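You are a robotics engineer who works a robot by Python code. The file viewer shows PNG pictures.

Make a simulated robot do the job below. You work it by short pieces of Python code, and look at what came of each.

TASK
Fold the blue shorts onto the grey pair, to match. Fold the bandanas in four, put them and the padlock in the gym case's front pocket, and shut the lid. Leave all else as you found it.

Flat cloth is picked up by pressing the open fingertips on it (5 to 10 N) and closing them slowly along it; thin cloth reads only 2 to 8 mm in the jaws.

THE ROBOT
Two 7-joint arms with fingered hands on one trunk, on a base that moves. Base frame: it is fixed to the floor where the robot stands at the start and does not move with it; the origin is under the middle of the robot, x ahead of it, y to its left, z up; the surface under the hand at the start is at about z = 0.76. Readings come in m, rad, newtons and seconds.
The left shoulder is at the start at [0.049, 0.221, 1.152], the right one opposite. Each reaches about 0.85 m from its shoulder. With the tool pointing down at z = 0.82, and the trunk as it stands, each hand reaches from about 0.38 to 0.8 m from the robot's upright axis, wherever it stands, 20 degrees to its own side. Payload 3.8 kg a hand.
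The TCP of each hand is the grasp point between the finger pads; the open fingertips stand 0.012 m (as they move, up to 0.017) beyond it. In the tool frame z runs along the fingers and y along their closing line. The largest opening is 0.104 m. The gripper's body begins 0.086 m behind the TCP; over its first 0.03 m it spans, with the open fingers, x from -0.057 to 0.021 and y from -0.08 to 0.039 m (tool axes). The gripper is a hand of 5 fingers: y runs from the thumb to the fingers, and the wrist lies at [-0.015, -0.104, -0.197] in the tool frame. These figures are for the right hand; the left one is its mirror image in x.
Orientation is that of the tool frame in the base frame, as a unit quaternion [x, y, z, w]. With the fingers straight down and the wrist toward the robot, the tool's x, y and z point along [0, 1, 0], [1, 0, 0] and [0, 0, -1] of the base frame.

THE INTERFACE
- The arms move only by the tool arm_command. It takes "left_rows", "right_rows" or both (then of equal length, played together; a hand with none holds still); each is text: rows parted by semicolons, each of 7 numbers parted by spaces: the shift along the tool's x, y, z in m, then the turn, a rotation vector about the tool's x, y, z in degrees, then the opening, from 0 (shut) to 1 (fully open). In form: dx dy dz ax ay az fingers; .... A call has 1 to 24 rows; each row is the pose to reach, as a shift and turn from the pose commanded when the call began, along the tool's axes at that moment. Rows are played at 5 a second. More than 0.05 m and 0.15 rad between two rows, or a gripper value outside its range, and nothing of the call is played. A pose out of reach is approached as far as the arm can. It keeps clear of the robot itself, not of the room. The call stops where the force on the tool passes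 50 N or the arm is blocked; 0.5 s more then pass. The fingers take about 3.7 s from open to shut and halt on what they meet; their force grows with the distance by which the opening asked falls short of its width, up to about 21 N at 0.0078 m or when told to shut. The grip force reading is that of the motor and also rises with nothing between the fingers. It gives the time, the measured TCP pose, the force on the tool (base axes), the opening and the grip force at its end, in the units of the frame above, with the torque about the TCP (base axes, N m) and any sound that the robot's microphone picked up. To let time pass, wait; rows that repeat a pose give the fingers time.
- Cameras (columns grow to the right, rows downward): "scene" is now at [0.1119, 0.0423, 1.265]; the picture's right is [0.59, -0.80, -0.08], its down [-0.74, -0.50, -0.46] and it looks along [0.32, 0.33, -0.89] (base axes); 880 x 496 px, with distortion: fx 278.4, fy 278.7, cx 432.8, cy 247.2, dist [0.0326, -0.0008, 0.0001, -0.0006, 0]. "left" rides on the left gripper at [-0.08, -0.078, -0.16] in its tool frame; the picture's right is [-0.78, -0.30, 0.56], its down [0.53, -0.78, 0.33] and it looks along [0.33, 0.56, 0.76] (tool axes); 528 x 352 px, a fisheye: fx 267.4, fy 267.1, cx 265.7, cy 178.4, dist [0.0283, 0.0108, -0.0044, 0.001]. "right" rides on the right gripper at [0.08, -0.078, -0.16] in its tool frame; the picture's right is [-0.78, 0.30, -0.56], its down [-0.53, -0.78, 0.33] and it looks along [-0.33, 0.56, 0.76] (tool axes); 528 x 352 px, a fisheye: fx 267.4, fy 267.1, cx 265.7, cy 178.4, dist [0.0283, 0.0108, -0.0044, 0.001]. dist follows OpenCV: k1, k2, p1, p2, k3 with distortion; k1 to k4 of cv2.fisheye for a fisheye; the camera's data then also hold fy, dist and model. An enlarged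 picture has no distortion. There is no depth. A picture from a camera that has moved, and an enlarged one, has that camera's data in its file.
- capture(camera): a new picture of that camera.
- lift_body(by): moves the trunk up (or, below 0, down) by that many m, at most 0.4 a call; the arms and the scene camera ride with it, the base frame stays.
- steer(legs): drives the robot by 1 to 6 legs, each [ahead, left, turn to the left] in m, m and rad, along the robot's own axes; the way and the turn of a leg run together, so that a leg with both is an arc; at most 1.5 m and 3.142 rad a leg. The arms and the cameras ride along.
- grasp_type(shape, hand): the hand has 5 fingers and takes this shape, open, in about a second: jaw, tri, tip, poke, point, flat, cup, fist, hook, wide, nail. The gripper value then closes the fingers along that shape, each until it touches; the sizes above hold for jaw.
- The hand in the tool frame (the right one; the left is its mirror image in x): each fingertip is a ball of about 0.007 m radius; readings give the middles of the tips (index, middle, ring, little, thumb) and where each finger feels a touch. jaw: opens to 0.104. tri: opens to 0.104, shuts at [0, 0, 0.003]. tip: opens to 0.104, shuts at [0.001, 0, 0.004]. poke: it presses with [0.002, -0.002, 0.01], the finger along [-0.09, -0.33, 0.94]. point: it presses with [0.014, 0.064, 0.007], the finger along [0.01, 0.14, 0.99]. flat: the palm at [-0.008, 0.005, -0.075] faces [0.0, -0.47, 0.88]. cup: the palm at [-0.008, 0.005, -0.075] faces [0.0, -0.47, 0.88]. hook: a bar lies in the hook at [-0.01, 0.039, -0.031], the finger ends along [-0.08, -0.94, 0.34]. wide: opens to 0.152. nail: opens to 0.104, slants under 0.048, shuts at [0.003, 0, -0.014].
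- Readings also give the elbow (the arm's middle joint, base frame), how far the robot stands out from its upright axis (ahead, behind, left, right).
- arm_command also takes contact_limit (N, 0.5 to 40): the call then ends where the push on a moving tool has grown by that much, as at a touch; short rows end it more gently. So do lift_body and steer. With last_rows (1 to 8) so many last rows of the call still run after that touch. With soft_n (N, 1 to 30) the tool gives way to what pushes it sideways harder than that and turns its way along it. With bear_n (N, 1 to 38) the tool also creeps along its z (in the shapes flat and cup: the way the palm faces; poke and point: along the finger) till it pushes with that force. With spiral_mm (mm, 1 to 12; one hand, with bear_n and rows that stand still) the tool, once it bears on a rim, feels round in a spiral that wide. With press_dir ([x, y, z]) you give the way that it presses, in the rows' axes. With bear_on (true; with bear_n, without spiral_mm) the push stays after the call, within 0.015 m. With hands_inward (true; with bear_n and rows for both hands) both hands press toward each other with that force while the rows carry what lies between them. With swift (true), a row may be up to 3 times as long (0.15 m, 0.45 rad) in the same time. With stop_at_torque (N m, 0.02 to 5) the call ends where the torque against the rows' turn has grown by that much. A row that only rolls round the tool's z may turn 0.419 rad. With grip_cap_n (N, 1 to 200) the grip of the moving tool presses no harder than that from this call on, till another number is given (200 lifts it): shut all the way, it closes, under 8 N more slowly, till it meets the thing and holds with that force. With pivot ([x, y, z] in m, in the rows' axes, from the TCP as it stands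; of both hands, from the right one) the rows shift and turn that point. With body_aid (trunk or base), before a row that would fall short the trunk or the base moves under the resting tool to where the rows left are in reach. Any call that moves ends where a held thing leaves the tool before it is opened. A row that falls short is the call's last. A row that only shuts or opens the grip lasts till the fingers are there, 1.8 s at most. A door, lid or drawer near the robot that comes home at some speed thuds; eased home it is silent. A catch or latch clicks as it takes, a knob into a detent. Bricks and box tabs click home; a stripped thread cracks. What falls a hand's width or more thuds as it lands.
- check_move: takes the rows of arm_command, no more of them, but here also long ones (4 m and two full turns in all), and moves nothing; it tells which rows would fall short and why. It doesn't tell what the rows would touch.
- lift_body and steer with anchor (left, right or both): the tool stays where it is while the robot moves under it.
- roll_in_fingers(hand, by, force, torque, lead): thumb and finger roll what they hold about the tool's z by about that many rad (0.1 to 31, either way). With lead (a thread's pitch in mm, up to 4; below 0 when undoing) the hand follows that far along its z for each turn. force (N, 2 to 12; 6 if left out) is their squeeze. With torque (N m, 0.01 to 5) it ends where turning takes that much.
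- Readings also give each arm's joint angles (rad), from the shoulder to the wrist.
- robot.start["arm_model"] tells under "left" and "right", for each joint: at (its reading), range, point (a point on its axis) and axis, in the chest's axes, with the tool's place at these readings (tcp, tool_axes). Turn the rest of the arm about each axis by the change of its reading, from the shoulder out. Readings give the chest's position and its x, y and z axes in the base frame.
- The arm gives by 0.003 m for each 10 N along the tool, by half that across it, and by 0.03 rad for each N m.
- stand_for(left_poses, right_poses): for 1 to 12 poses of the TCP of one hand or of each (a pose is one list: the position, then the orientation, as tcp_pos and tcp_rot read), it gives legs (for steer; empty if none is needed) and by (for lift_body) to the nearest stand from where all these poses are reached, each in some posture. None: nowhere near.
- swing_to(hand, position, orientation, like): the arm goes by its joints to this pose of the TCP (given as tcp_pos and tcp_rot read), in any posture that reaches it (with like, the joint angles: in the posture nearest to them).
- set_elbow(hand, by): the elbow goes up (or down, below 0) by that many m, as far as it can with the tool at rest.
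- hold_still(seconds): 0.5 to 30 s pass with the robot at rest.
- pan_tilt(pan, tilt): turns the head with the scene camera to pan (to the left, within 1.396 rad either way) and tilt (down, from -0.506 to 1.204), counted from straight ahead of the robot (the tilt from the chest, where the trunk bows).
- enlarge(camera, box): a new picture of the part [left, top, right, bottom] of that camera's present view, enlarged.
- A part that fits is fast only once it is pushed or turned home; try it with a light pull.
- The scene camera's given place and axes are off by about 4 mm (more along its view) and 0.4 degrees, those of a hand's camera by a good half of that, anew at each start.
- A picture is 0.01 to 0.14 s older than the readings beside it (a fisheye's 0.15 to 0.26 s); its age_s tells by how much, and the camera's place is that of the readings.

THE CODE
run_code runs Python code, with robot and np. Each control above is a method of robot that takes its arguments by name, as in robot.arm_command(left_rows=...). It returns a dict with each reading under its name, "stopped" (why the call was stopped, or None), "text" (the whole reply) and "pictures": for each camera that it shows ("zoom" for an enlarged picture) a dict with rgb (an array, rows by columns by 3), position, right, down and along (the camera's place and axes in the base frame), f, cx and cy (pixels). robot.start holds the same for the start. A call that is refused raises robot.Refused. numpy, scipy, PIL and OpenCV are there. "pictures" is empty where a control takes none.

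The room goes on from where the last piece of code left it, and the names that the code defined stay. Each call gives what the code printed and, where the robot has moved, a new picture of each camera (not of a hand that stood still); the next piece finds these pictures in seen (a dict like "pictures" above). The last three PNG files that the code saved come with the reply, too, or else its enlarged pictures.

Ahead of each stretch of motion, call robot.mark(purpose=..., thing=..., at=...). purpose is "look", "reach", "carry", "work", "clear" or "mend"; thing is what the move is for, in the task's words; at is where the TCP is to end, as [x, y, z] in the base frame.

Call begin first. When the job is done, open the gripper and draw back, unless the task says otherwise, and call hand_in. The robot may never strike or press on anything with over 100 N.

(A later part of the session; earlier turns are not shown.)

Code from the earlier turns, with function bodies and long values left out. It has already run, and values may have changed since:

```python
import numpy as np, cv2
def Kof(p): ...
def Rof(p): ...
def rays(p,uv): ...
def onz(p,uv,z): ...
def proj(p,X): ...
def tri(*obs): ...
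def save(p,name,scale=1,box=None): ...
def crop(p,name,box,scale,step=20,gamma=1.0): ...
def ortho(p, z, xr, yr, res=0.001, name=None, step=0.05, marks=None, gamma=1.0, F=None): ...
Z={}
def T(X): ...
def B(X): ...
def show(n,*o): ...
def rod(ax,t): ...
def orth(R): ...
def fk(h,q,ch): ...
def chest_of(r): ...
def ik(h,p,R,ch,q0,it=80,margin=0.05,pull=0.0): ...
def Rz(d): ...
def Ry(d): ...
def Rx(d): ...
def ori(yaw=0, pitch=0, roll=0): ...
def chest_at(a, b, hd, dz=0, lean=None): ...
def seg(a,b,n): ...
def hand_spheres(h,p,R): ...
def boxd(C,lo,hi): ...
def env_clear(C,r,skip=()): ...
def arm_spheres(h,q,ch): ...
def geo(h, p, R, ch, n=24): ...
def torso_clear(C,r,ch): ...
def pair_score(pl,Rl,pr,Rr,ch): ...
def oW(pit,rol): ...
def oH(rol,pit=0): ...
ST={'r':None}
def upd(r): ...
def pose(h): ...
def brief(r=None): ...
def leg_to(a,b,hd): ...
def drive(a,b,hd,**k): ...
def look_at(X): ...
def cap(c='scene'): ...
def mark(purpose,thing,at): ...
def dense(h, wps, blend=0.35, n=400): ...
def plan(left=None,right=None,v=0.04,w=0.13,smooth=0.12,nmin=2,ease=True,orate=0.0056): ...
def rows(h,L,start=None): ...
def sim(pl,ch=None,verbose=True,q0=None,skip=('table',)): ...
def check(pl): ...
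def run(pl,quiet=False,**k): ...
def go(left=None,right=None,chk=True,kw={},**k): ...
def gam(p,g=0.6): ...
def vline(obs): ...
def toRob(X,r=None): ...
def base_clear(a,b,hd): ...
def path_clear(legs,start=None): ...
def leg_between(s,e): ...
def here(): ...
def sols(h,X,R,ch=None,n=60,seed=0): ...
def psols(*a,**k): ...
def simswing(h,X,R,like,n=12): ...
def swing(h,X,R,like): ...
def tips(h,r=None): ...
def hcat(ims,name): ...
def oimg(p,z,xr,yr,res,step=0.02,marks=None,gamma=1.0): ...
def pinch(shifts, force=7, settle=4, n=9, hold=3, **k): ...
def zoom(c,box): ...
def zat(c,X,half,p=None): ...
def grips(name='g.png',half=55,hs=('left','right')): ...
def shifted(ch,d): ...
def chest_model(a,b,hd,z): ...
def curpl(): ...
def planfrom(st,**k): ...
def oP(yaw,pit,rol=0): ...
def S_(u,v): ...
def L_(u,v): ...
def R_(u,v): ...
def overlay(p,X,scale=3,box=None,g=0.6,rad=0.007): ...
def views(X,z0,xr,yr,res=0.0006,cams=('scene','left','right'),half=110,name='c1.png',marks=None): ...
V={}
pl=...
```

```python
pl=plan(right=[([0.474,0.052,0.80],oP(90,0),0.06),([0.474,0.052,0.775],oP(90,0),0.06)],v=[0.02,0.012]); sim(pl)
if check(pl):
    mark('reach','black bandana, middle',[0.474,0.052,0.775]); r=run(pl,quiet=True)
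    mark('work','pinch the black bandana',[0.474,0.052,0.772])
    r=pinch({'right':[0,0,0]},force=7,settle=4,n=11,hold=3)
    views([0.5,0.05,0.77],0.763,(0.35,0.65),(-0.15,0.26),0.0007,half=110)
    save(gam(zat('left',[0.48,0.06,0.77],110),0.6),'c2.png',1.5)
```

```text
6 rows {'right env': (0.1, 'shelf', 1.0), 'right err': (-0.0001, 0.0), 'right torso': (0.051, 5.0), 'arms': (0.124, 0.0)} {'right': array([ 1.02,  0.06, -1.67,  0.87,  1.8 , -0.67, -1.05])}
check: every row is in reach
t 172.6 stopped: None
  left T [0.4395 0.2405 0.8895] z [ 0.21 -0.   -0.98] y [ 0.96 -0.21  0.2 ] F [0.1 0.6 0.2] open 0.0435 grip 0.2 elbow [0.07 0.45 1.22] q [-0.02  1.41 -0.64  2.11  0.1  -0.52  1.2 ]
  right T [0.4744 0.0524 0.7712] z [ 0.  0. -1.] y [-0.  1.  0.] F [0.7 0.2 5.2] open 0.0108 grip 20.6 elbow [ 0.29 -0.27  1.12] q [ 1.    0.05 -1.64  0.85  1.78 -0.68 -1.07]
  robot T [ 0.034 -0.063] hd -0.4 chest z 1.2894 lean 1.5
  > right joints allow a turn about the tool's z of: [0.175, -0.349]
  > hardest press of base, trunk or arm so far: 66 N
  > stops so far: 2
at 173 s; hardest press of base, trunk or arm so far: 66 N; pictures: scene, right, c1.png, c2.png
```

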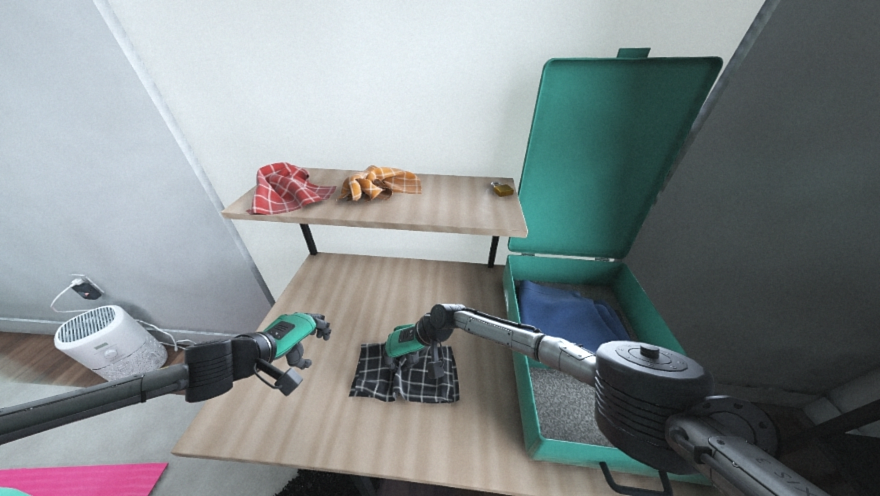

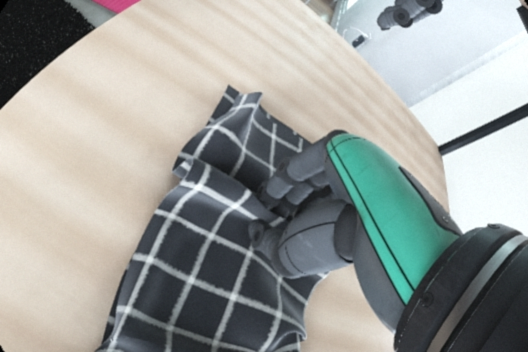

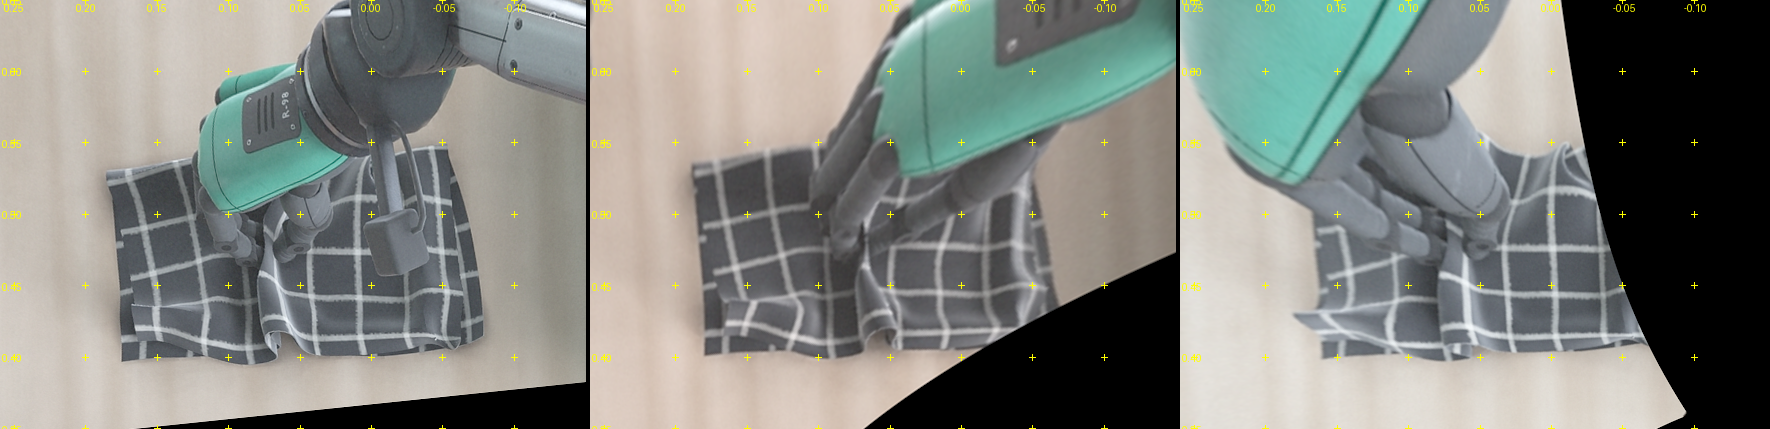

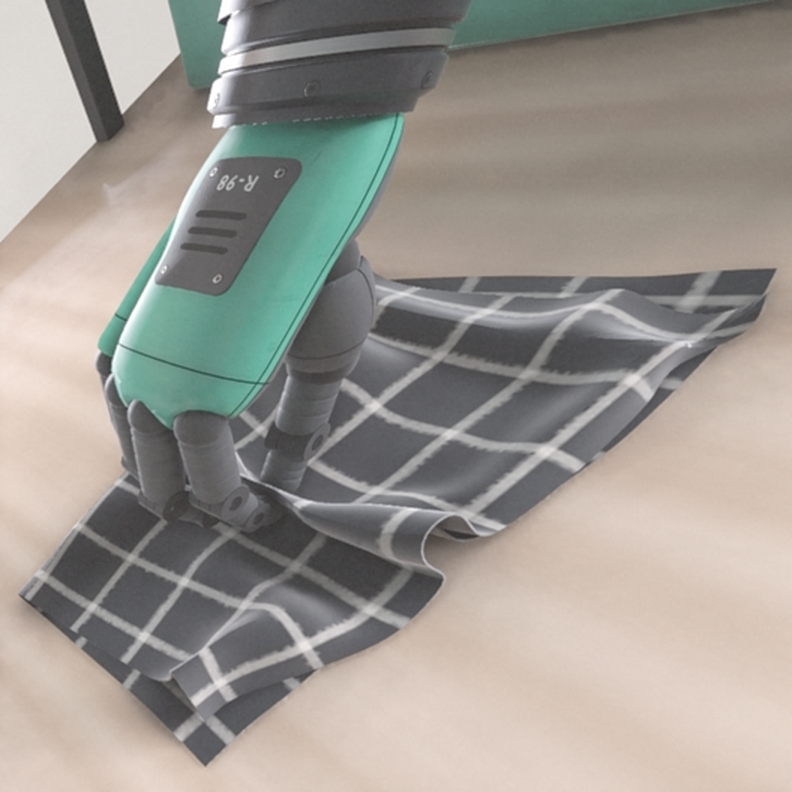

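```python
pl=plan(right=[([0.474,0.052,0.90],oP(90,0),0),([0.45,-0.04,0.99],oP(90,0,8),0)],v=[0.022,0.03]); sim(pl)
if check(pl):
    mark('work','fold the black bandana in four',[0.45,-0.04,0.99]); r=run(pl)
    r=upd(robot.hold_still(seconds=0.6))
    hcat([gam(zat('left',[0.45,-0.04,0.93],90),0.6),gam(zat('right',[0.45,-0.04,0.93],110),0.6)],'c1.png')
    save(gam(zat('scene',[0.45,-0.04,0.93],110),0.6),'c2.png')
```

```text
13 rows {'right env': (0.078, 'shelf', 5.0), 'right err': (-0.0, 0.0), 'right torso': (0.049, 0.0), 'arms': (0.126, 5.0)} {'right': array([ 1.32,  0.68, -1.57,  1.74,  1.83, -0.78, -0.74])}
check: every row is in reach
t 175.5 stopped: None
  left T [0.4399 0.2406 0.8893] z [ 0.21 -0.   -0.98] y [ 0.96 -0.21  0.2 ] F [ 0.1  0.6 -0.1] open 0.0435 grip 0.0 elbow [0.07 0.45 1.22] q [-0.02  1.41 -0.64  2.11  0.1  -0.52  1.2 ]
  right T [ 0.4496 -0.0395  0.9878] z [-0.    0.14 -0.99] y [0.   0.99 0.14] F [-0.1  0.  -0.4] open 0.0074 grip 21.3 elbow [ 0.28 -0.44  1.22] q [ 1.3   0.68 -1.55  1.74  1.81 -0.79 -0.73]
  robot T [ 0.034 -0.063] hd -0.4 chest z 1.2902 lean 1.5
  > right joints allow a turn about the tool's z of: [3.142, -2.618]
  > hardest press of base, trunk or arm so far: 66 N
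  > stops so far: 2
at 177 s; hardest press of base, trunk or arm so far: 66 N; pictures: scene, right, c1.png, c2.png
```

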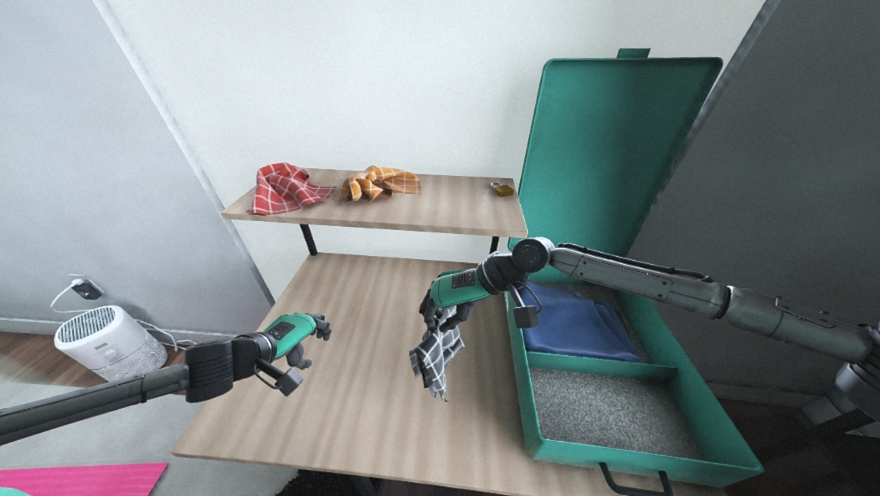

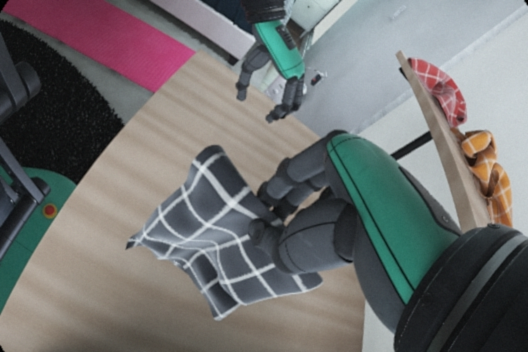

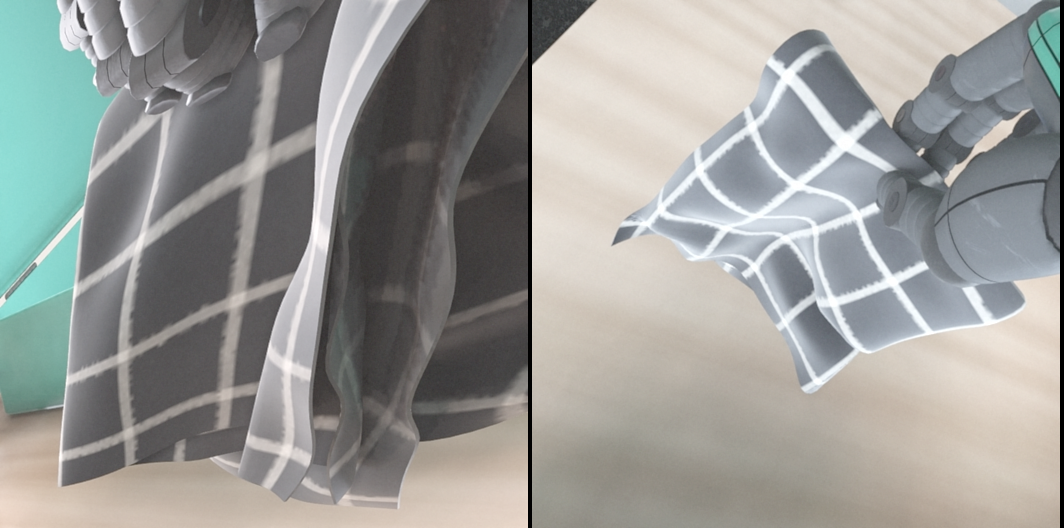

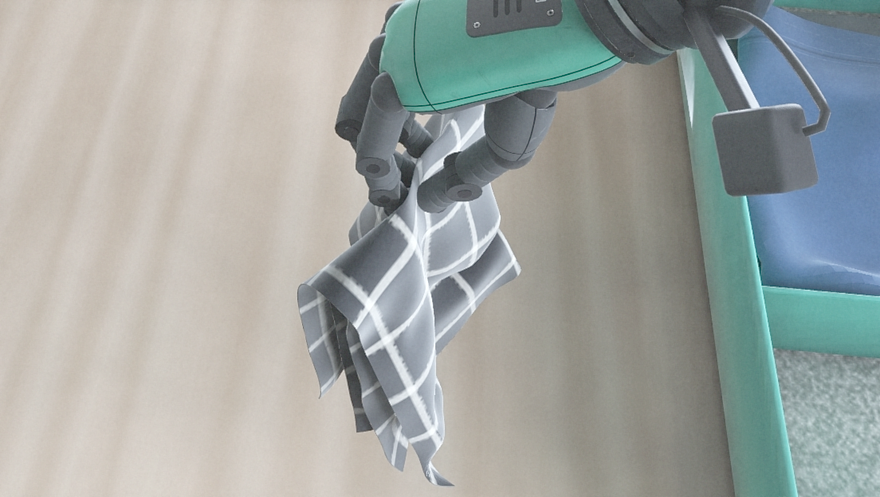

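```python
pl=plan(right=[([0.43,-0.15,1.04],oP(90,0,4),0),([0.412,-0.36,1.04],oP(90,0,0),0),([0.412,-0.47,0.96],oP(90,0,-8),0)],v=[0.03,0.035,0.025]); q=sim(pl)
pl2=planfrom(pl,right=[([0.412,-0.48,0.905],oP(90,0,-12),0),([0.412,-0.38,0.835],oP(90,0,-15),0),([0.412,-0.28,0.80],oP(90,0,-10),0)],v=0.025); sim(pl2,q0=q)
if check(pl):
    mark('carry','black bandana',[0.412,-0.47,0.96]); r=run(pl)
    views([0.42,-0.38,0.8],0.88,(0.28,0.55),(-0.6,-0.18),0.0007,half=150,cams=('scene','right'),marks=tips('right'))
    save(gam(V['scene'],0.6),'c2.png',1.2)
```

```text
18 rows {'right env': (0.109, 'caseR', 17.0), 'right err': (-0.0, 0.0), 'right torso': (0.14, 0.0), 'arms': (0.199, 0.0)} {'right': array([ 1.25,  1.44, -1.52,  1.59,  2.05, -1.24, -1.58])}
14 rows {'right env': (0.004, 'caseL', 13.0), 'right err': (-0.0, 0.0), 'right torso': (0.171, 13.0), 'arms': (0.326, 0.0)} {'right': array([ 1.06,  1.  , -1.69,  1.61,  1.73, -0.76, -1.17])}
check: every row is in reach
t 182.1 stopped: None
  left T [0.4398 0.2405 0.8894] z [ 0.21 -0.   -0.98] y [ 0.96 -0.21  0.2 ] F [0.1 0.6 0.1] open 0.0435 grip 0.1 elbow [0.07 0.45 1.22] q [-0.02  1.41 -0.64  2.11  0.1  -0.52  1.2 ]
  right T [ 0.4139 -0.4704  0.9598] z [ 0.01 -0.14 -0.99] y [-0.    0.99 -0.14] F [0.1 0.1 0.5] open 0.0071 grip 20.8 elbow [ 0.11 -0.57  1.27] q [ 1.2   1.43 -1.46  1.58  2.04 -1.24 -1.59]
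  robot T [ 0.034 -0.063] hd -0.4 chest z 1.2897 lean 1.5
  > right joints allow a turn about the tool's z of: [3.84, -1.92]
  > hardest press of base, trunk or arm so far: 66 N
  > stops so far: 2
at 183 s; hardest press of base, trunk or arm so far: 66 N; pictures: scene, right, c1.png, c2.png
```

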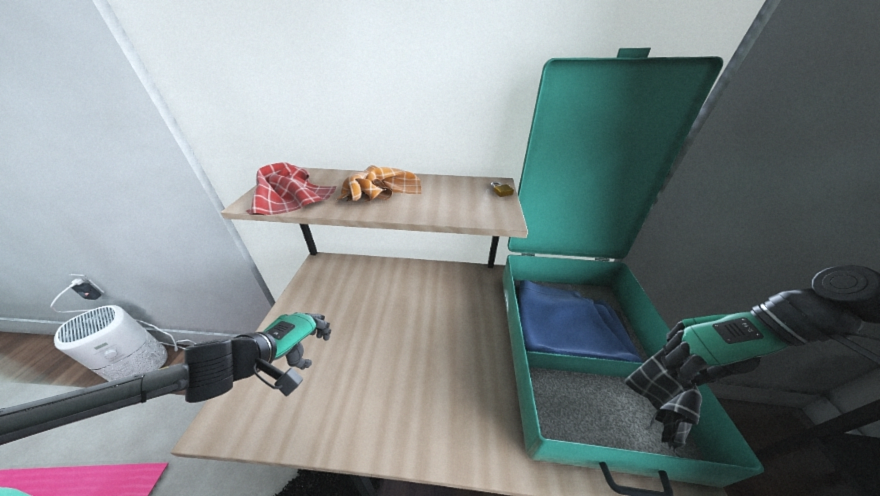

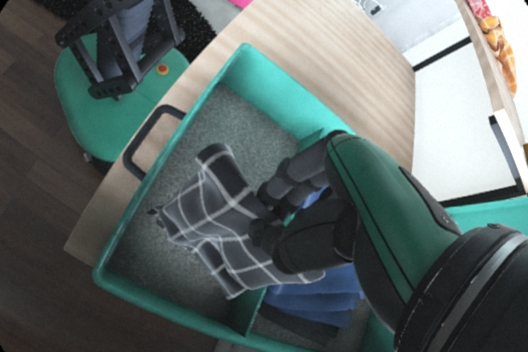

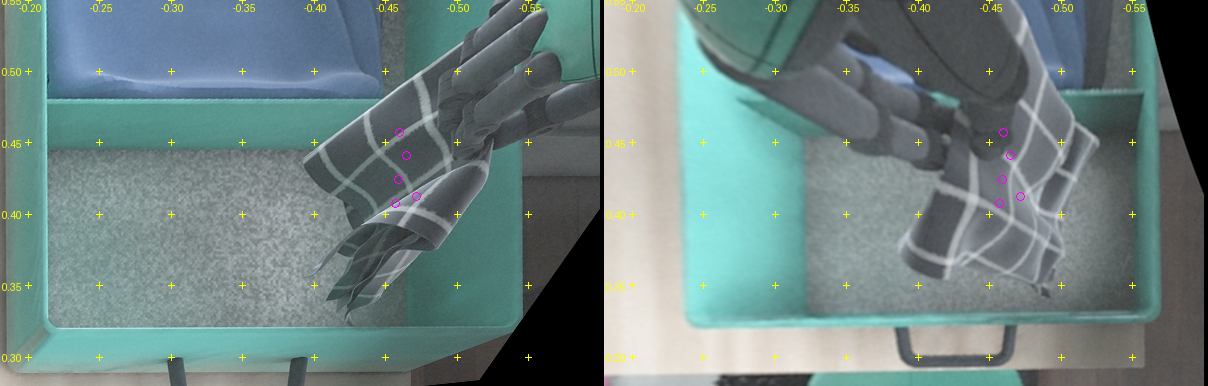

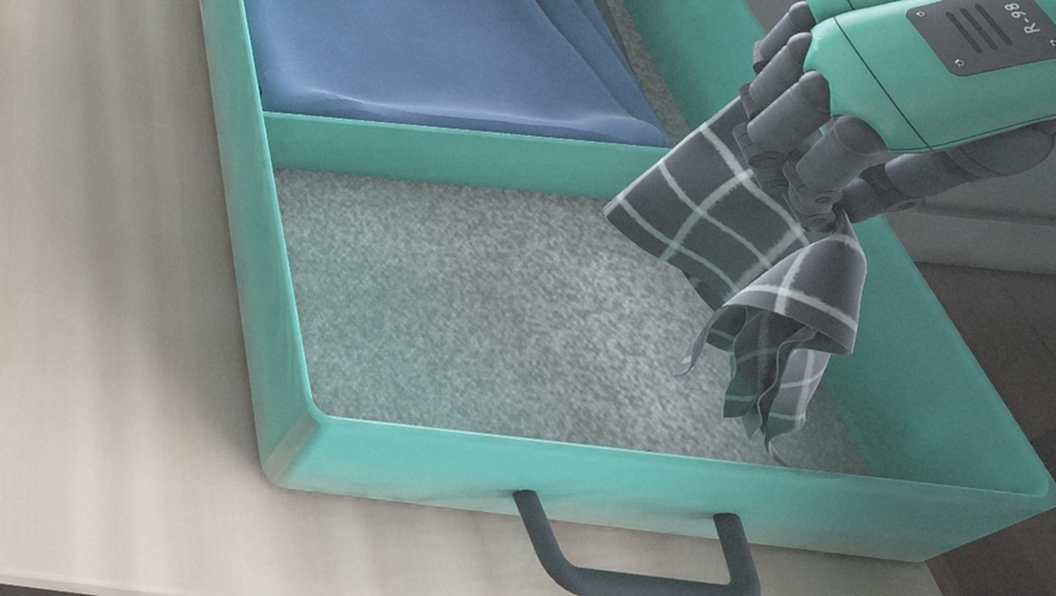

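```python
pl=plan(right=[([0.413,-0.50,0.905],oP(90,0,-12),0),([0.413,-0.43,0.84],oP(90,0,-15),0),([0.413,-0.36,0.81],oP(90,0,-14),0),([0.413,-0.302,0.797],oP(90,0,-8),0)],v=0.022); sim(pl)
if check(pl):
    mark('carry','black bandana into the front pocket',[0.413,-0.302,0.797]); r=run(pl)
    hcat([gam(zat('right',[0.41,-0.36,0.78],130),0.55),gam(zat('scene',[0.41,-0.36,0.78],100),0.55)],'c1.png')
```

```text
16 rows {'right env': (0.029, 'caseL', 15.0), 'right err': (-0.0001, 14.0), 'right torso': (0.175, 14.0), 'arms': (0.326, 0.0)} {'right': array([ 0.99,  1.04, -1.62,  1.56,  1.81, -0.79, -1.31])}
check: every row is in reach
t 186.6 stopped: None
  left T [0.4397 0.2405 0.8893] z [ 0.21 -0.   -0.98] y [ 0.96 -0.21  0.2 ] F [0.3 0.8 0.2] open 0.0435 grip 0.0 elbow [0.07 0.45 1.22] q [-0.02  1.41 -0.64  2.11  0.1  -0.52  1.2 ]
  right T [ 0.4127 -0.3011  0.7972] z [-0.   -0.14 -0.99] y [-0.    0.99 -0.14] F [ 0.  -0.3  0.3] open 0.0053 grip 21.8 elbow [ 0.2  -0.52  1.19] q [ 1.03  1.03 -1.67  1.56  1.83 -0.77 -1.31]
  robot T [ 0.034 -0.063] hd -0.4 chest z 1.2907 lean 1.5
  > right joints allow a turn about the tool's z of: [0.524, -2.443]
  > hardest press of base, trunk or arm so far: 66 N
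  > stops so far: 2
at 187 s; hardest press of base, trunk or arm so far: 66 N; pictures: scene, right, c1.png
```

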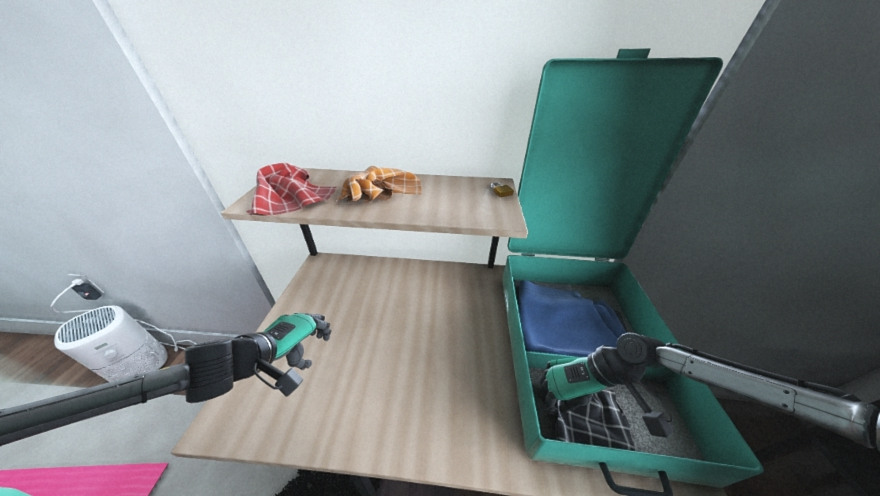

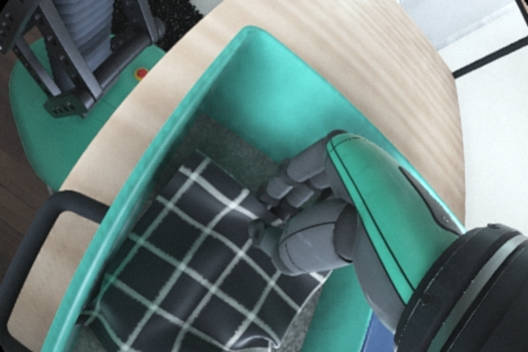

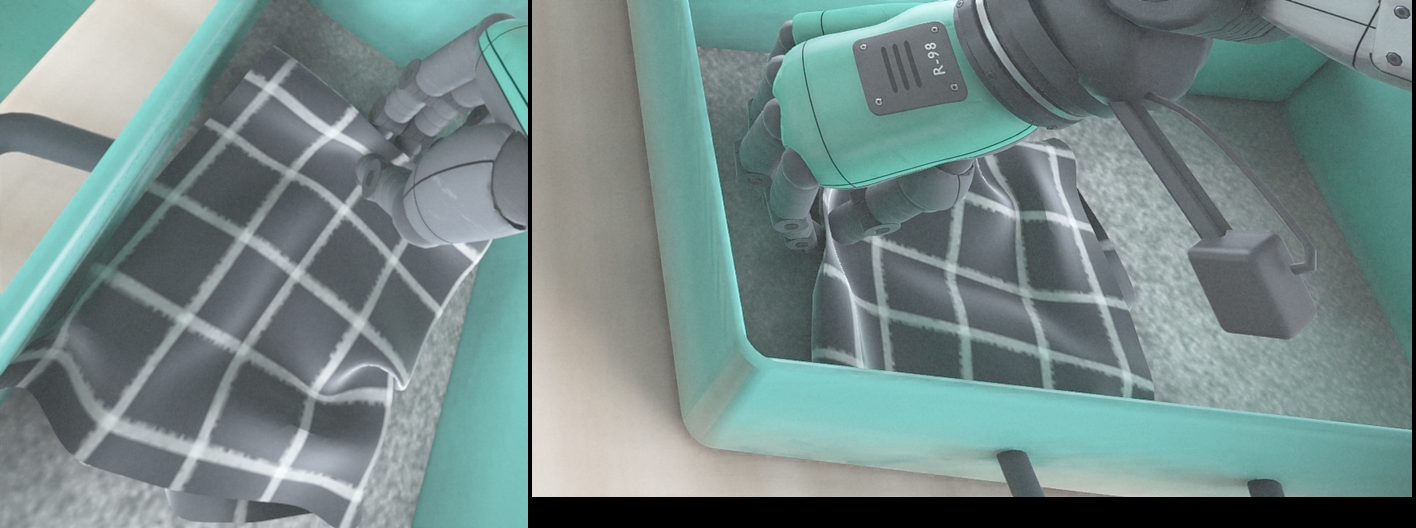

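```python
pl=plan(right=[([0.42,-0.288,0.793],oP(90,0,-3),0),([0.42,-0.287,0.793],oP(90,0,-3),0.028),([0.42,-0.29,0.83],oP(90,0,-3),0.034),([0.42,-0.34,0.96],oP(75,5,0),0.04)],v=[0.008,0.01,0.018,0.035]); sim(pl)
if check(pl):
    mark('clear','black bandana',[0.42,-0.34,0.96]); r=run(pl)
    views([0.42,-0.34,0.78],0.775,(0.30,0.53),(-0.48,-0.2),0.0004,half=90,cams=('scene','right'))
    hcat([gam(zat('right',[0.41,-0.33,0.78],75),0.55),gam(V['scene'],0.55)],'c2.png')
```

```text
16 rows {'right env': (0.02, 'caseL', 6.0), 'right err': (-0.0002, 1.0), 'right torso': (0.171, 4.0), 'arms': (0.326, 0.0)} {'right': array([ 1.17,  1.46, -1.52,  1.93,  1.99, -0.79, -1.17])}
check: every row is in reach
t 190.7 stopped: None
  left T [0.4399 0.2404 0.8893] z [ 0.21 -0.   -0.98] y [ 0.96 -0.21  0.2 ] F [0.2 0.5 0.1] open 0.0435 grip 0.0 elbow [0.07 0.45 1.22] q [-0.02  1.41 -0.64  2.11  0.1  -0.52  1.2 ]
  right T [ 0.4198 -0.3407  0.9598] z [ 0.08  0.   -1.  ] y [0.26 0.97 0.02] F [-0.  -0.2  0.5] open 0.04 grip 0.1 elbow [ 0.11 -0.57  1.27] q [ 1.15  1.46 -1.49  1.93  1.99 -0.8  -1.17]
  robot T [ 0.034 -0.063] hd -0.4 chest z 1.2896 lean 1.5
  > right joints allow a turn about the tool's z of: [0.524, -2.618]
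  > hardest press of base, trunk or arm so far: 66 N
  > stops so far: 2
at 191 s; hardest press of base, trunk or arm so far: 66 N; pictures: scene, right, c1.png, c2.png
```

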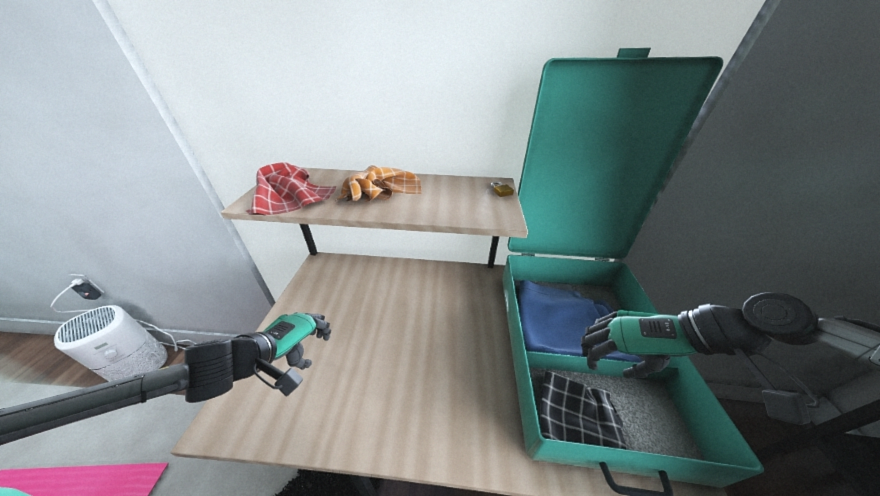

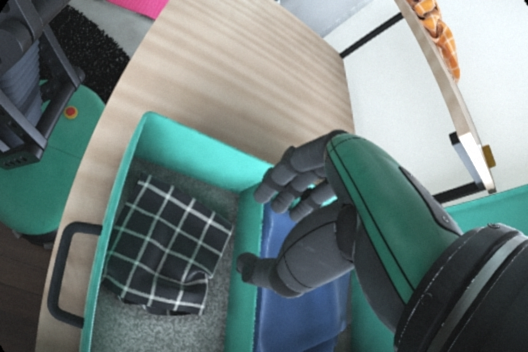

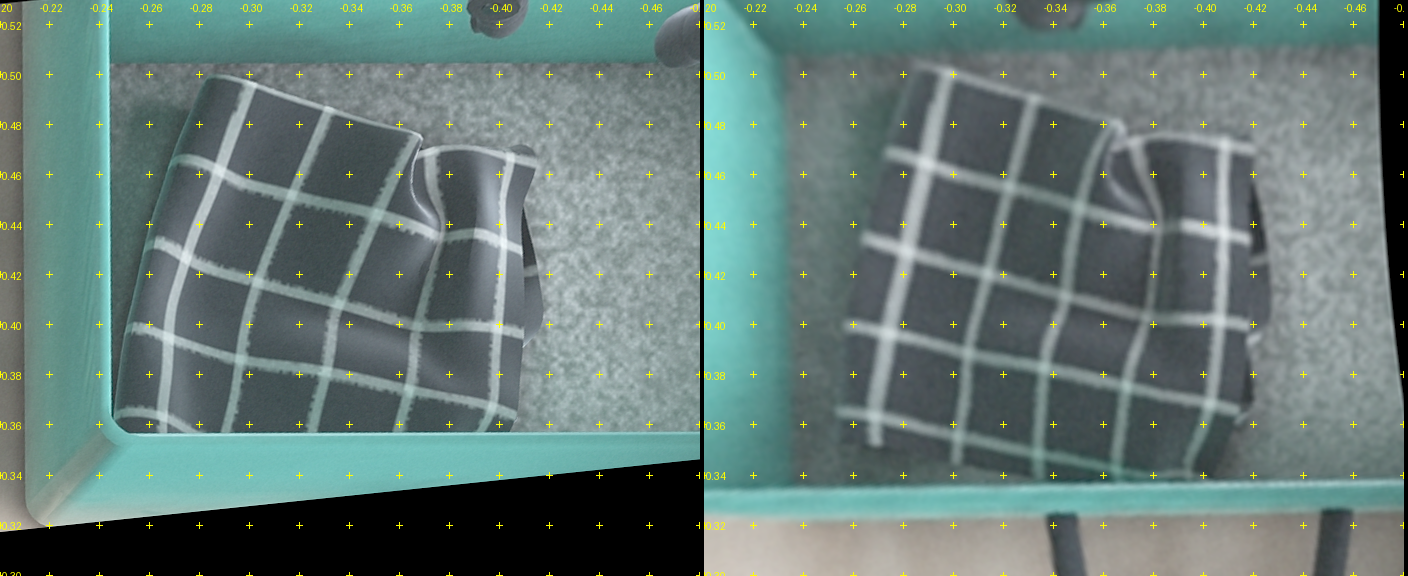

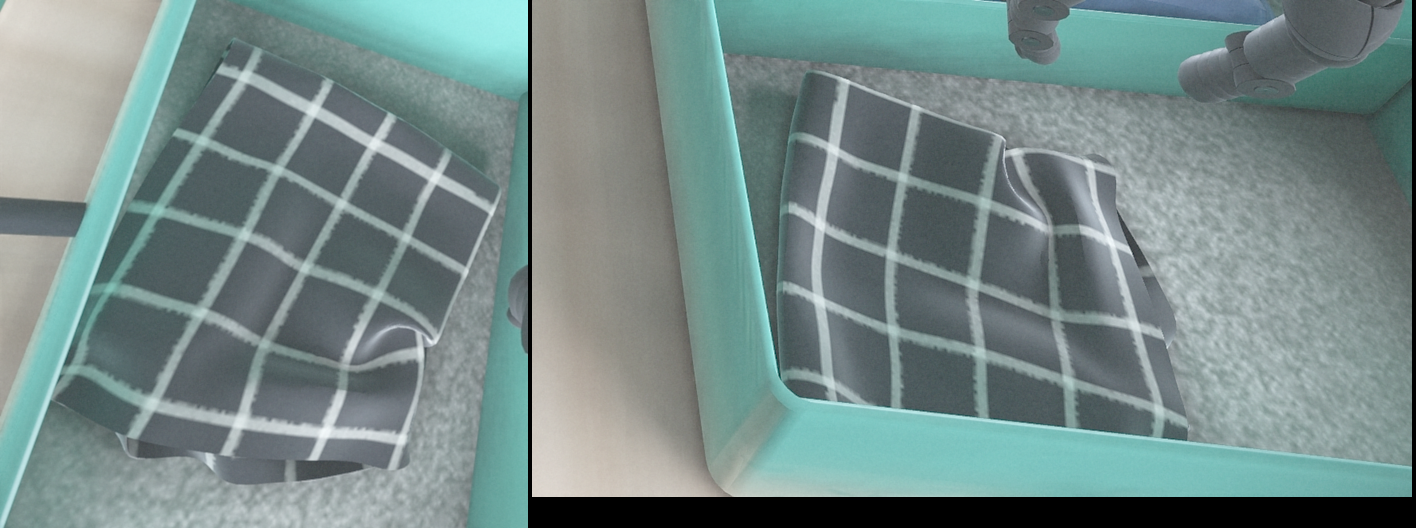

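```python
Z['or_s2']=zat('scene',[0.76,0.17,1.11],52); Z['red_s2']=zat('scene',[0.72,0.36,1.11],60)
save(gam(Z['or_s2'],0.8),'c1.png',1.5); save(gam(Z['red_s2'],0.8),'c2.png',1.5); save(gam(Z['or_l1'],0.9),'c3.png',1.7)
```

```text
at 191 s; hardest press of base, trunk or arm so far: 66 N; pictures: c1.png, c2.png, c3.png
```

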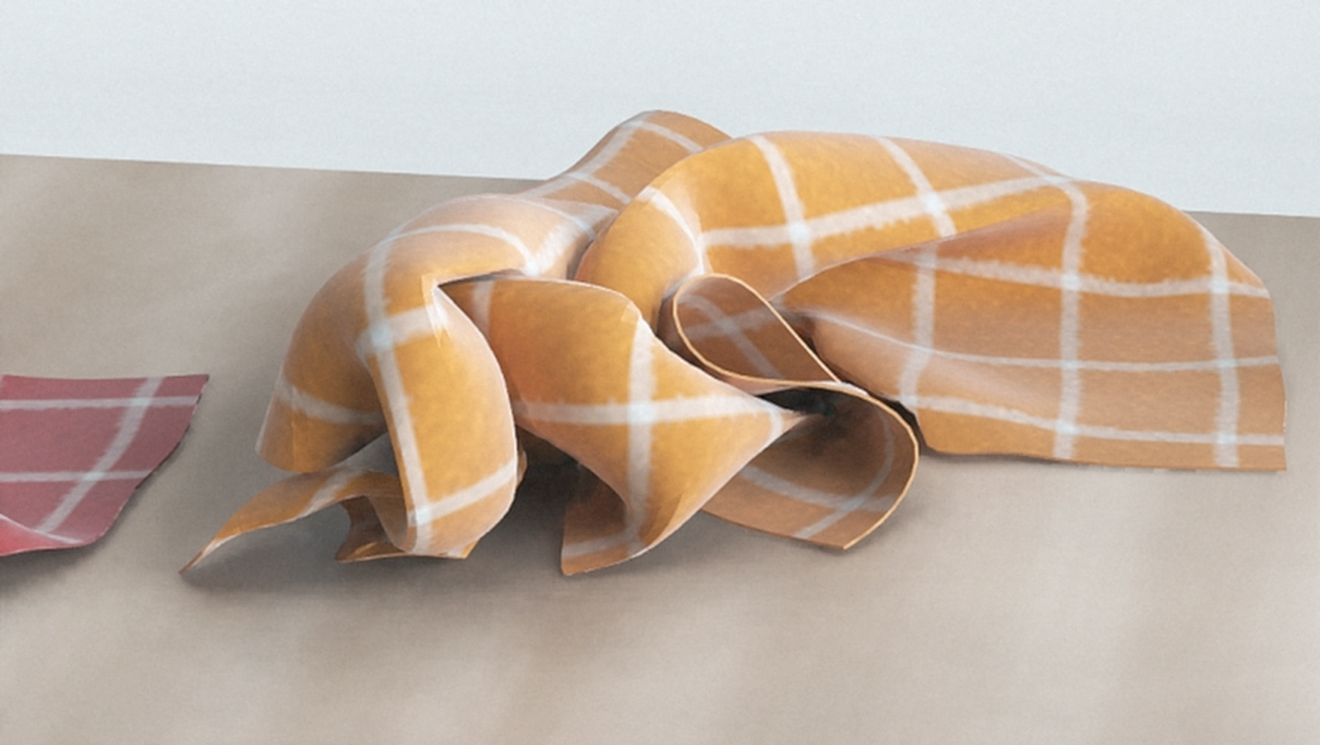

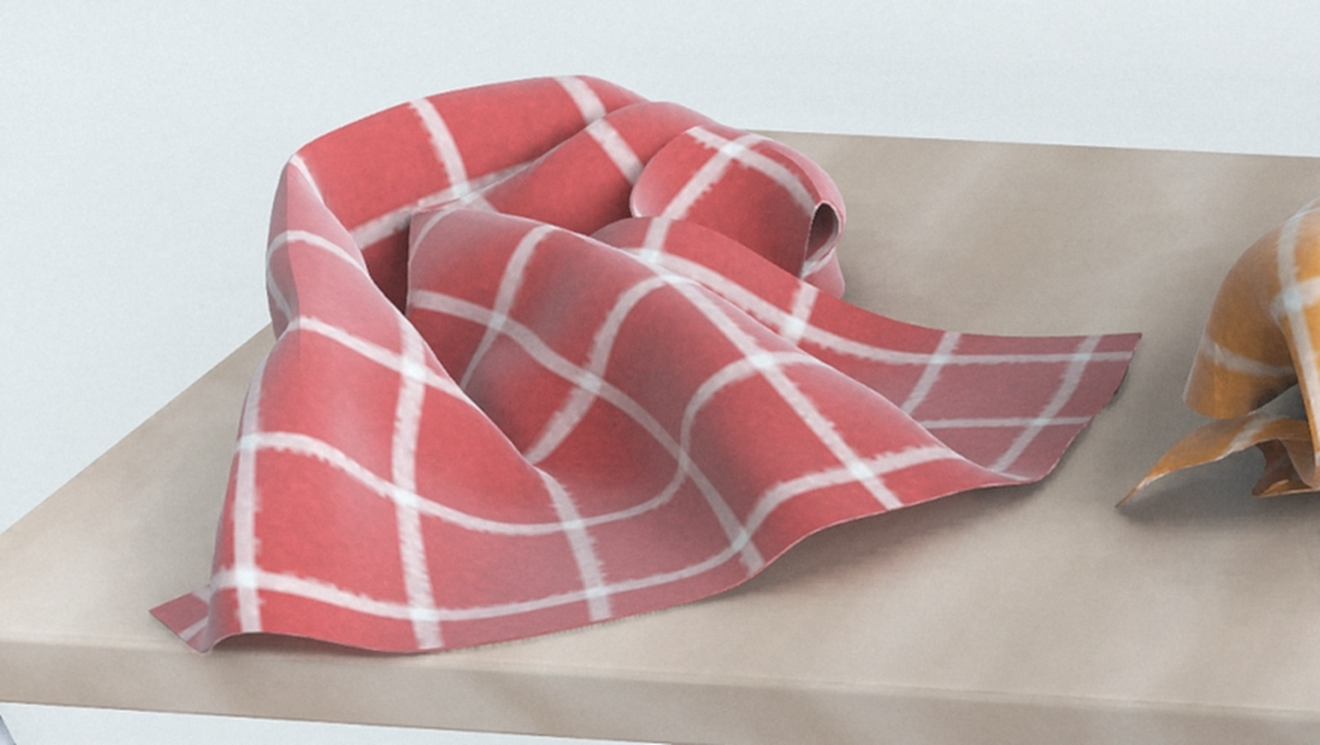

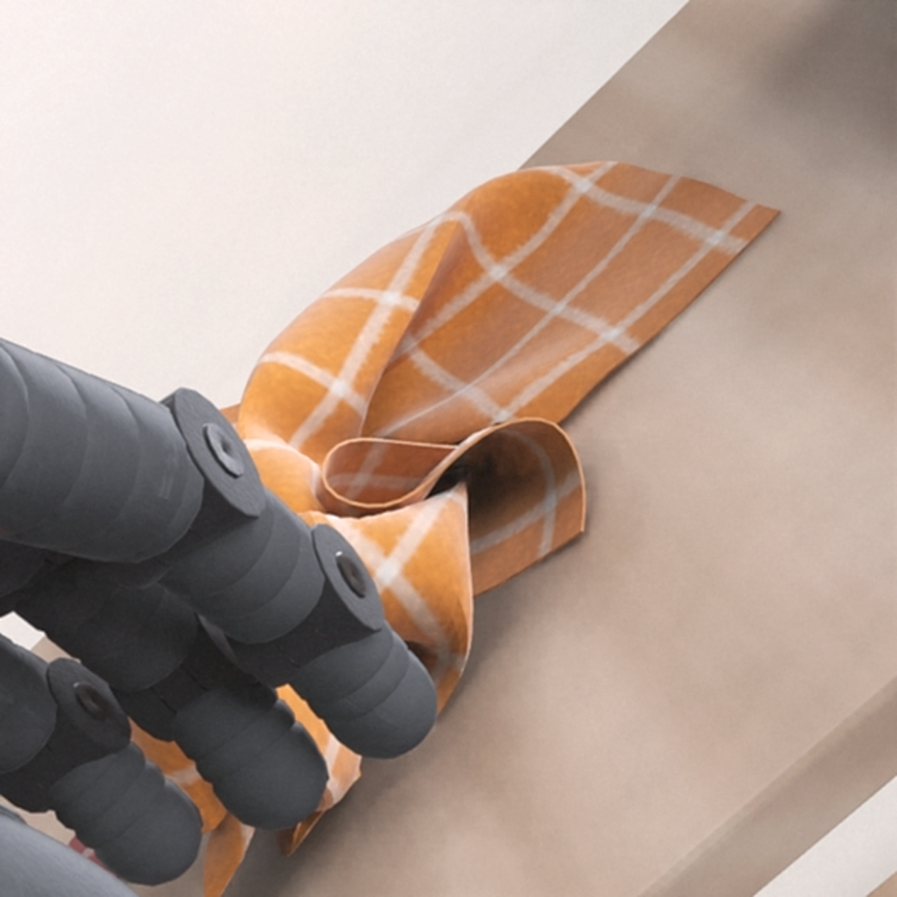

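```python
zr_=Z['red_s2']
print(T(onz(zr_,np.array([(150,610),(207,652),(1141,333),(1035,482)])/1.5,1.092)))
pl=plan(left=[([0.48,0.33,1.08],oP(-5,10),0.04),([0.56,0.41,1.17],oP(5,5),0.035),([0.642,0.425,1.145],oP(8,0),0.032)],
        right=[([0.44,-0.27,0.99],oP(55,10,10),0.045),([0.45,-0.21,1.0],oP(35,15,25),0.045),([0.46,-0.16,1.0],oP(15,15,35),0.045)],v=0.04); sim(pl)
if check(pl):
    mark('reach','red bandana, corner',[0.642,0.425,1.145]); r=run(pl)
    hl=zat('left',[0.65,0.42,1.095],60)
    hcat([gam(hl,0.8),oimg(cap('left'),1.092,(0.58,0.74),(0.33,0.49),0.0003,marks=tips('left'),gamma=0.8)],'c2.png')
```

```text
[[0.643  0.4387 1.092 ]
 [0.6288 0.4169 1.092 ]
 [0.7862 0.2788 1.092 ]
 [0.7137 0.2754 1.092 ]]
15 rows {'left env': (0.058, 'shelf', 14.0), 'left err': (-0.0002, 7.0), 'left torso': (0.137, 12.0), 'right env': (0.112, 'caseL', 14.0), 'right err': (-0.0002, 8.0), 'right torso': (0.157, 10.0), 'arms': (0.326, 0.0)} {'left': array([-0.74,  2.52,  0.02,  1.13, -0.35,  0.55,  2.94]), 'right': array([ 0.45,  1.2 , -0.97,  2.26,  0.06, -0.49,  1.62])}
check: every row is in reach
t 194.6 stopped: None
  left T [0.6421 0.425  1.1447] z [ 0. -0. -1.] y [0.99 0.14 0.  ] F [0.1 0.5 0. ] open 0.0331 grip 0.0 elbow [0.24 0.32 1.44] q [-0.74  2.56 -0.06  1.14 -0.2   0.54  2.85]
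  right T [ 0.4603 -0.1599  1.0004] z [ 0.26  0.55 -0.79] y [0.93 0.07 0.36] F [ 0.3 -0.6 -0.6] open 0.0446 grip 0.0 elbow [ 0.11 -0.54  1.17] q [ 0.39  1.18 -0.9   2.26  0.08 -0.5   1.57]
  robot T [ 0.034 -0.063] hd -0.4 chest z 1.289 lean 1.5
  > left joints allow a turn about the tool's z of: [0.698, 0.0]
  > right joints allow a turn about the tool's z of: [2.269, -5.585]
  > hardest press of base, trunk or arm so far: 66 N
  > stops so far: 2
at 195 s; hardest press of base, trunk or arm so far: 66 N; pictures: scene, right, left, c2.png
```

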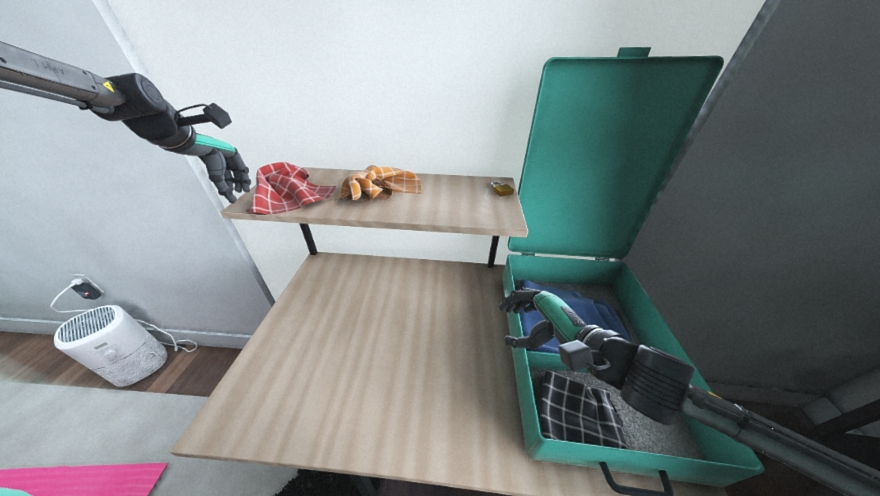

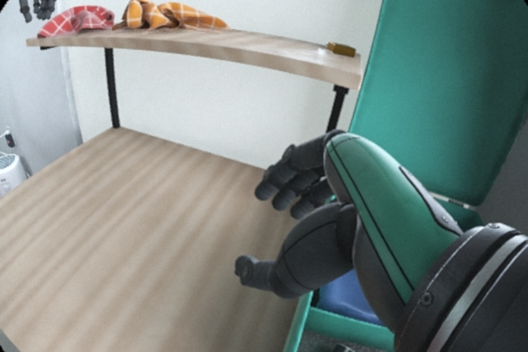

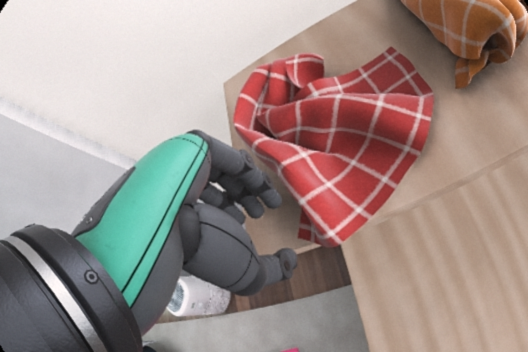

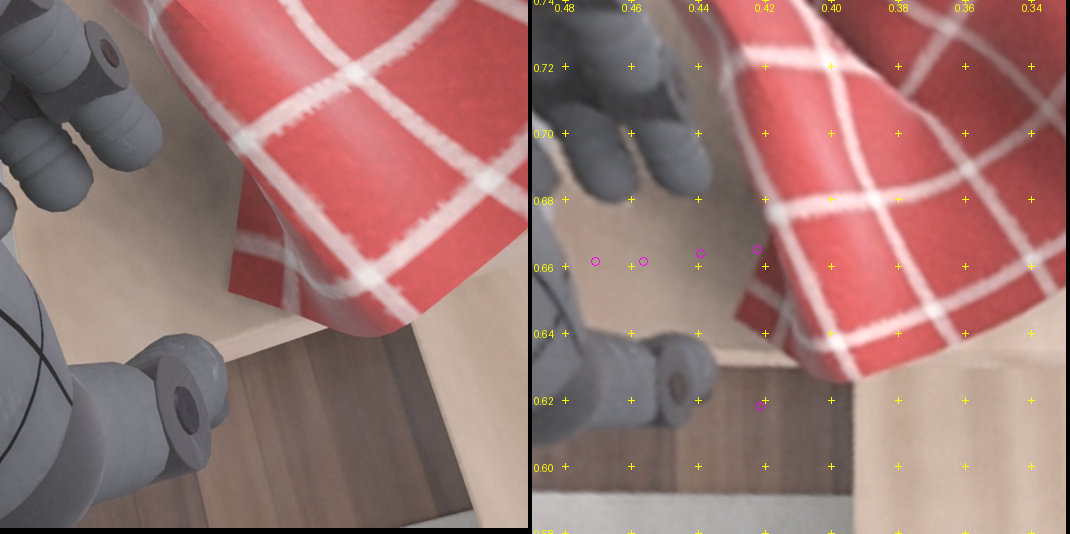

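```python
def nullwalk(h,sign,steps=40,ds=0.1,q=None,ch=None,pr=4):
    ch=ch or chest_of(ST['r']); q=np.array(ST['r'][h+'_joint angles'] if q is None else q); p,R,_,_=fk(h,q,ch); prev=None
    for i in range(steps):
        pp,RR,pts,axs=fk(h,q,ch); J=np.vstack([np.cross(axs,pp-pts).T,axs.T]); n=np.linalg.svd(J)[2][-1]
        if prev is None:
            dz=fk(h,q+n*1e-3,ch)[2][3][2]-pts[3][2]; n=n*np.sign(dz)*sign
        elif n@prev<0: n=-n
        prev=n; q,e=ik(h,p,R,ch,q+n*ds,margin=0.0)
        if i%pr==0: print(q.round(2),T(fk(h,q,ch)[2][3]).round(2),round(e,4))
    return q
nullwalk('left',-1,steps=60)
psols('left',[0.642,0.425,1.145],oP(8,0))
```

```text
[-0.73  2.54 -0.02  1.14 -0.28  0.54  2.89] [0.24 0.33 1.44] 0.0
[-0.74  2.47  0.08  1.14 -0.48  0.57  3.  ] [0.23 0.34 1.43] 0.0
[-0.74  2.47  0.08  1.14 -0.48  0.57  3.  ] [0.23 0.34 1.43] 0.0
[-0.74  2.47  0.08  1.14 -0.48  0.57  3.  ] [0.23 0.34 1.43] 0.0
[-0.74  2.47  0.08  1.14 -0.48  0.57  3.  ] [0.23 0.34 1.43] 0.0
[-0.74  2.47  0.08  1.14 -0.48  0.57  3.  ] [0.23 0.34 1.43] 0.0
[-0.74  2.47  0.08  1.14 -0.48  0.57  3.  ] [0.23 0.34 1.43] 0.0
[-0.74  2.47  0.08  1.14 -0.48  0.57  3.  ] [0.23 0.34 1.43] 0.0
[-0.74  2.47  0.08  1.14 -0.48  0.57  3.  ] [0.23 0.34 1.43] 0.0
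[-0.74  2.47  0.08  1.14 -0.48  0.57  3.  ] [0.23 0.34 1.43] 0.0
[-0.74  2.47  0.08  1.14 -0.48  0.57  3.  ] [0.23 0.34 1.43] 0.0
[-0.74  2.47  0.08  1.14 -0.48  0.57  3.  ] [0.23 0.34 1.43] 0.0
[-0.74  2.47  0.08  1.14 -0.48  0.57  3.  ] [0.23 0.34 1.43] 0.0
[-0.74  2.47  0.08  1.14 -0.48  0.57  3.  ] [0.23 0.34 1.43] 0.0
[-0.74  2.47  0.08  1.14 -0.48  0.57  3.  ] [0.23 0.34 1.43] 0.0
   [ 1.73  1.1  -1.6   1.13  1.46 -1.04  0.21] elbow [0.21 0.41 1.31] env 0.058 shelf torso 0.181 margin 0.96
   [ 1.45  1.07 -1.16  1.13  1.27 -1.16  0.18] elbow [0.21 0.41 1.28] env 0.058 shelf torso 0.18 margin 0.85
   [ 1.09  0.87 -0.44  1.13  0.88 -1.38  0.05] elbow [0.24 0.38 1.22] env 0.058 shelf torso 0.165 margin 0.63
   [ 1.01  0.66 -0.07  1.13  0.56 -1.51 -0.1 ] elbow [0.26 0.34 1.18] env 0.058 shelf torso 0.145 margin 0.5
   [ 1.17  0.17  0.65  1.13 -0.25 -1.58 -0.55] elbow [0.32 0.23 1.19] env 0.058 shelf torso 0.097 margin 0.43
   [ 1.04  0.41  0.29  1.13  0.17 -1.59 -0.31] elbow [0.29 0.28 1.17] env 0.058 shelf torso 0.12 margin 0.42
   [ 1.49 -0.07  1.23  1.13 -0.84 -1.4  -0.85] elbow [0.34 0.17 1.27] env 0.058 shelf torso 0.077 margin 0.33
   [ 1.8  -0.1   1.71  1.13  1.87  1.16  2.15] elbow [0.34 0.16 1.34] env 0.058 shelf torso 0.072 margin 0.3
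   [-0.87  2.21  0.58  1.13  2.02 -0.75  0.14] elbow [0.21 0.39 1.39] env 0.058 shelf torso 0.168 margin 0.29
   [1.25 0.09 0.8  1.13 2.73 1.55 2.5 ] elbow [0.33 0.21 1.21] env 0.058 shelf torso 0.09 margin 0.13
at 195 s; hardest press of base, trunk or arm so far: 66 N; pictures: none, as the robot has not moved
```

```python
q1=simswing('left',[0.62,0.425,1.19],oP(8,0),[1.2,0.9,-0.6,1.2,1.0,-1.35,0.1])
```

```text
goal [ 1.19  0.99 -0.58  1.22  1.01 -1.43  0.12] 0.0
   [0.64 0.43 1.14] elbow [0.24 0.32 1.44] 0.058 shelf 0.132 0.326
   [0.65 0.5  1.22] elbow [0.2  0.36 1.45] 0.141 shelf 0.15 0.326
   [0.63 0.58 1.29] elbow [0.15 0.39 1.45] 0.223 shelf 0.168 0.326
   [0.6  0.66 1.33] elbow [0.11 0.41 1.43] 0.292 shelf 0.183 0.326
   [0.55 0.72 1.34] elbow [0.09 0.43 1.4 ] 0.306 shelf 0.195 0.326
   [0.51 0.76 1.31] elbow [0.07 0.45 1.36] 0.299 shelf 0.203 0.326
   [0.49 0.78 1.26] elbow [0.07 0.45 1.32] 0.278 shelf 0.207 0.326
   [0.5  0.76 1.21] elbow [0.08 0.45 1.29] 0.242 shelf 0.208 0.326
   [0.52 0.7  1.16] elbow [0.11 0.45 1.26] 0.201 shelf 0.205 0.326
   [0.56 0.63 1.14] elbow [0.14 0.44 1.24] 0.154 shelf 0.198 0.326
   [0.6  0.53 1.15] elbow [0.18 0.42 1.23] 0.084 shelf 0.188 0.326
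   [0.62 0.42 1.19] elbow [0.22 0.4  1.24] 0.103 shelf 0.175 0.326
at 195 s; hardest press of base, trunk or arm so far: 66 N; pictures: none, as the robot has not moved
```

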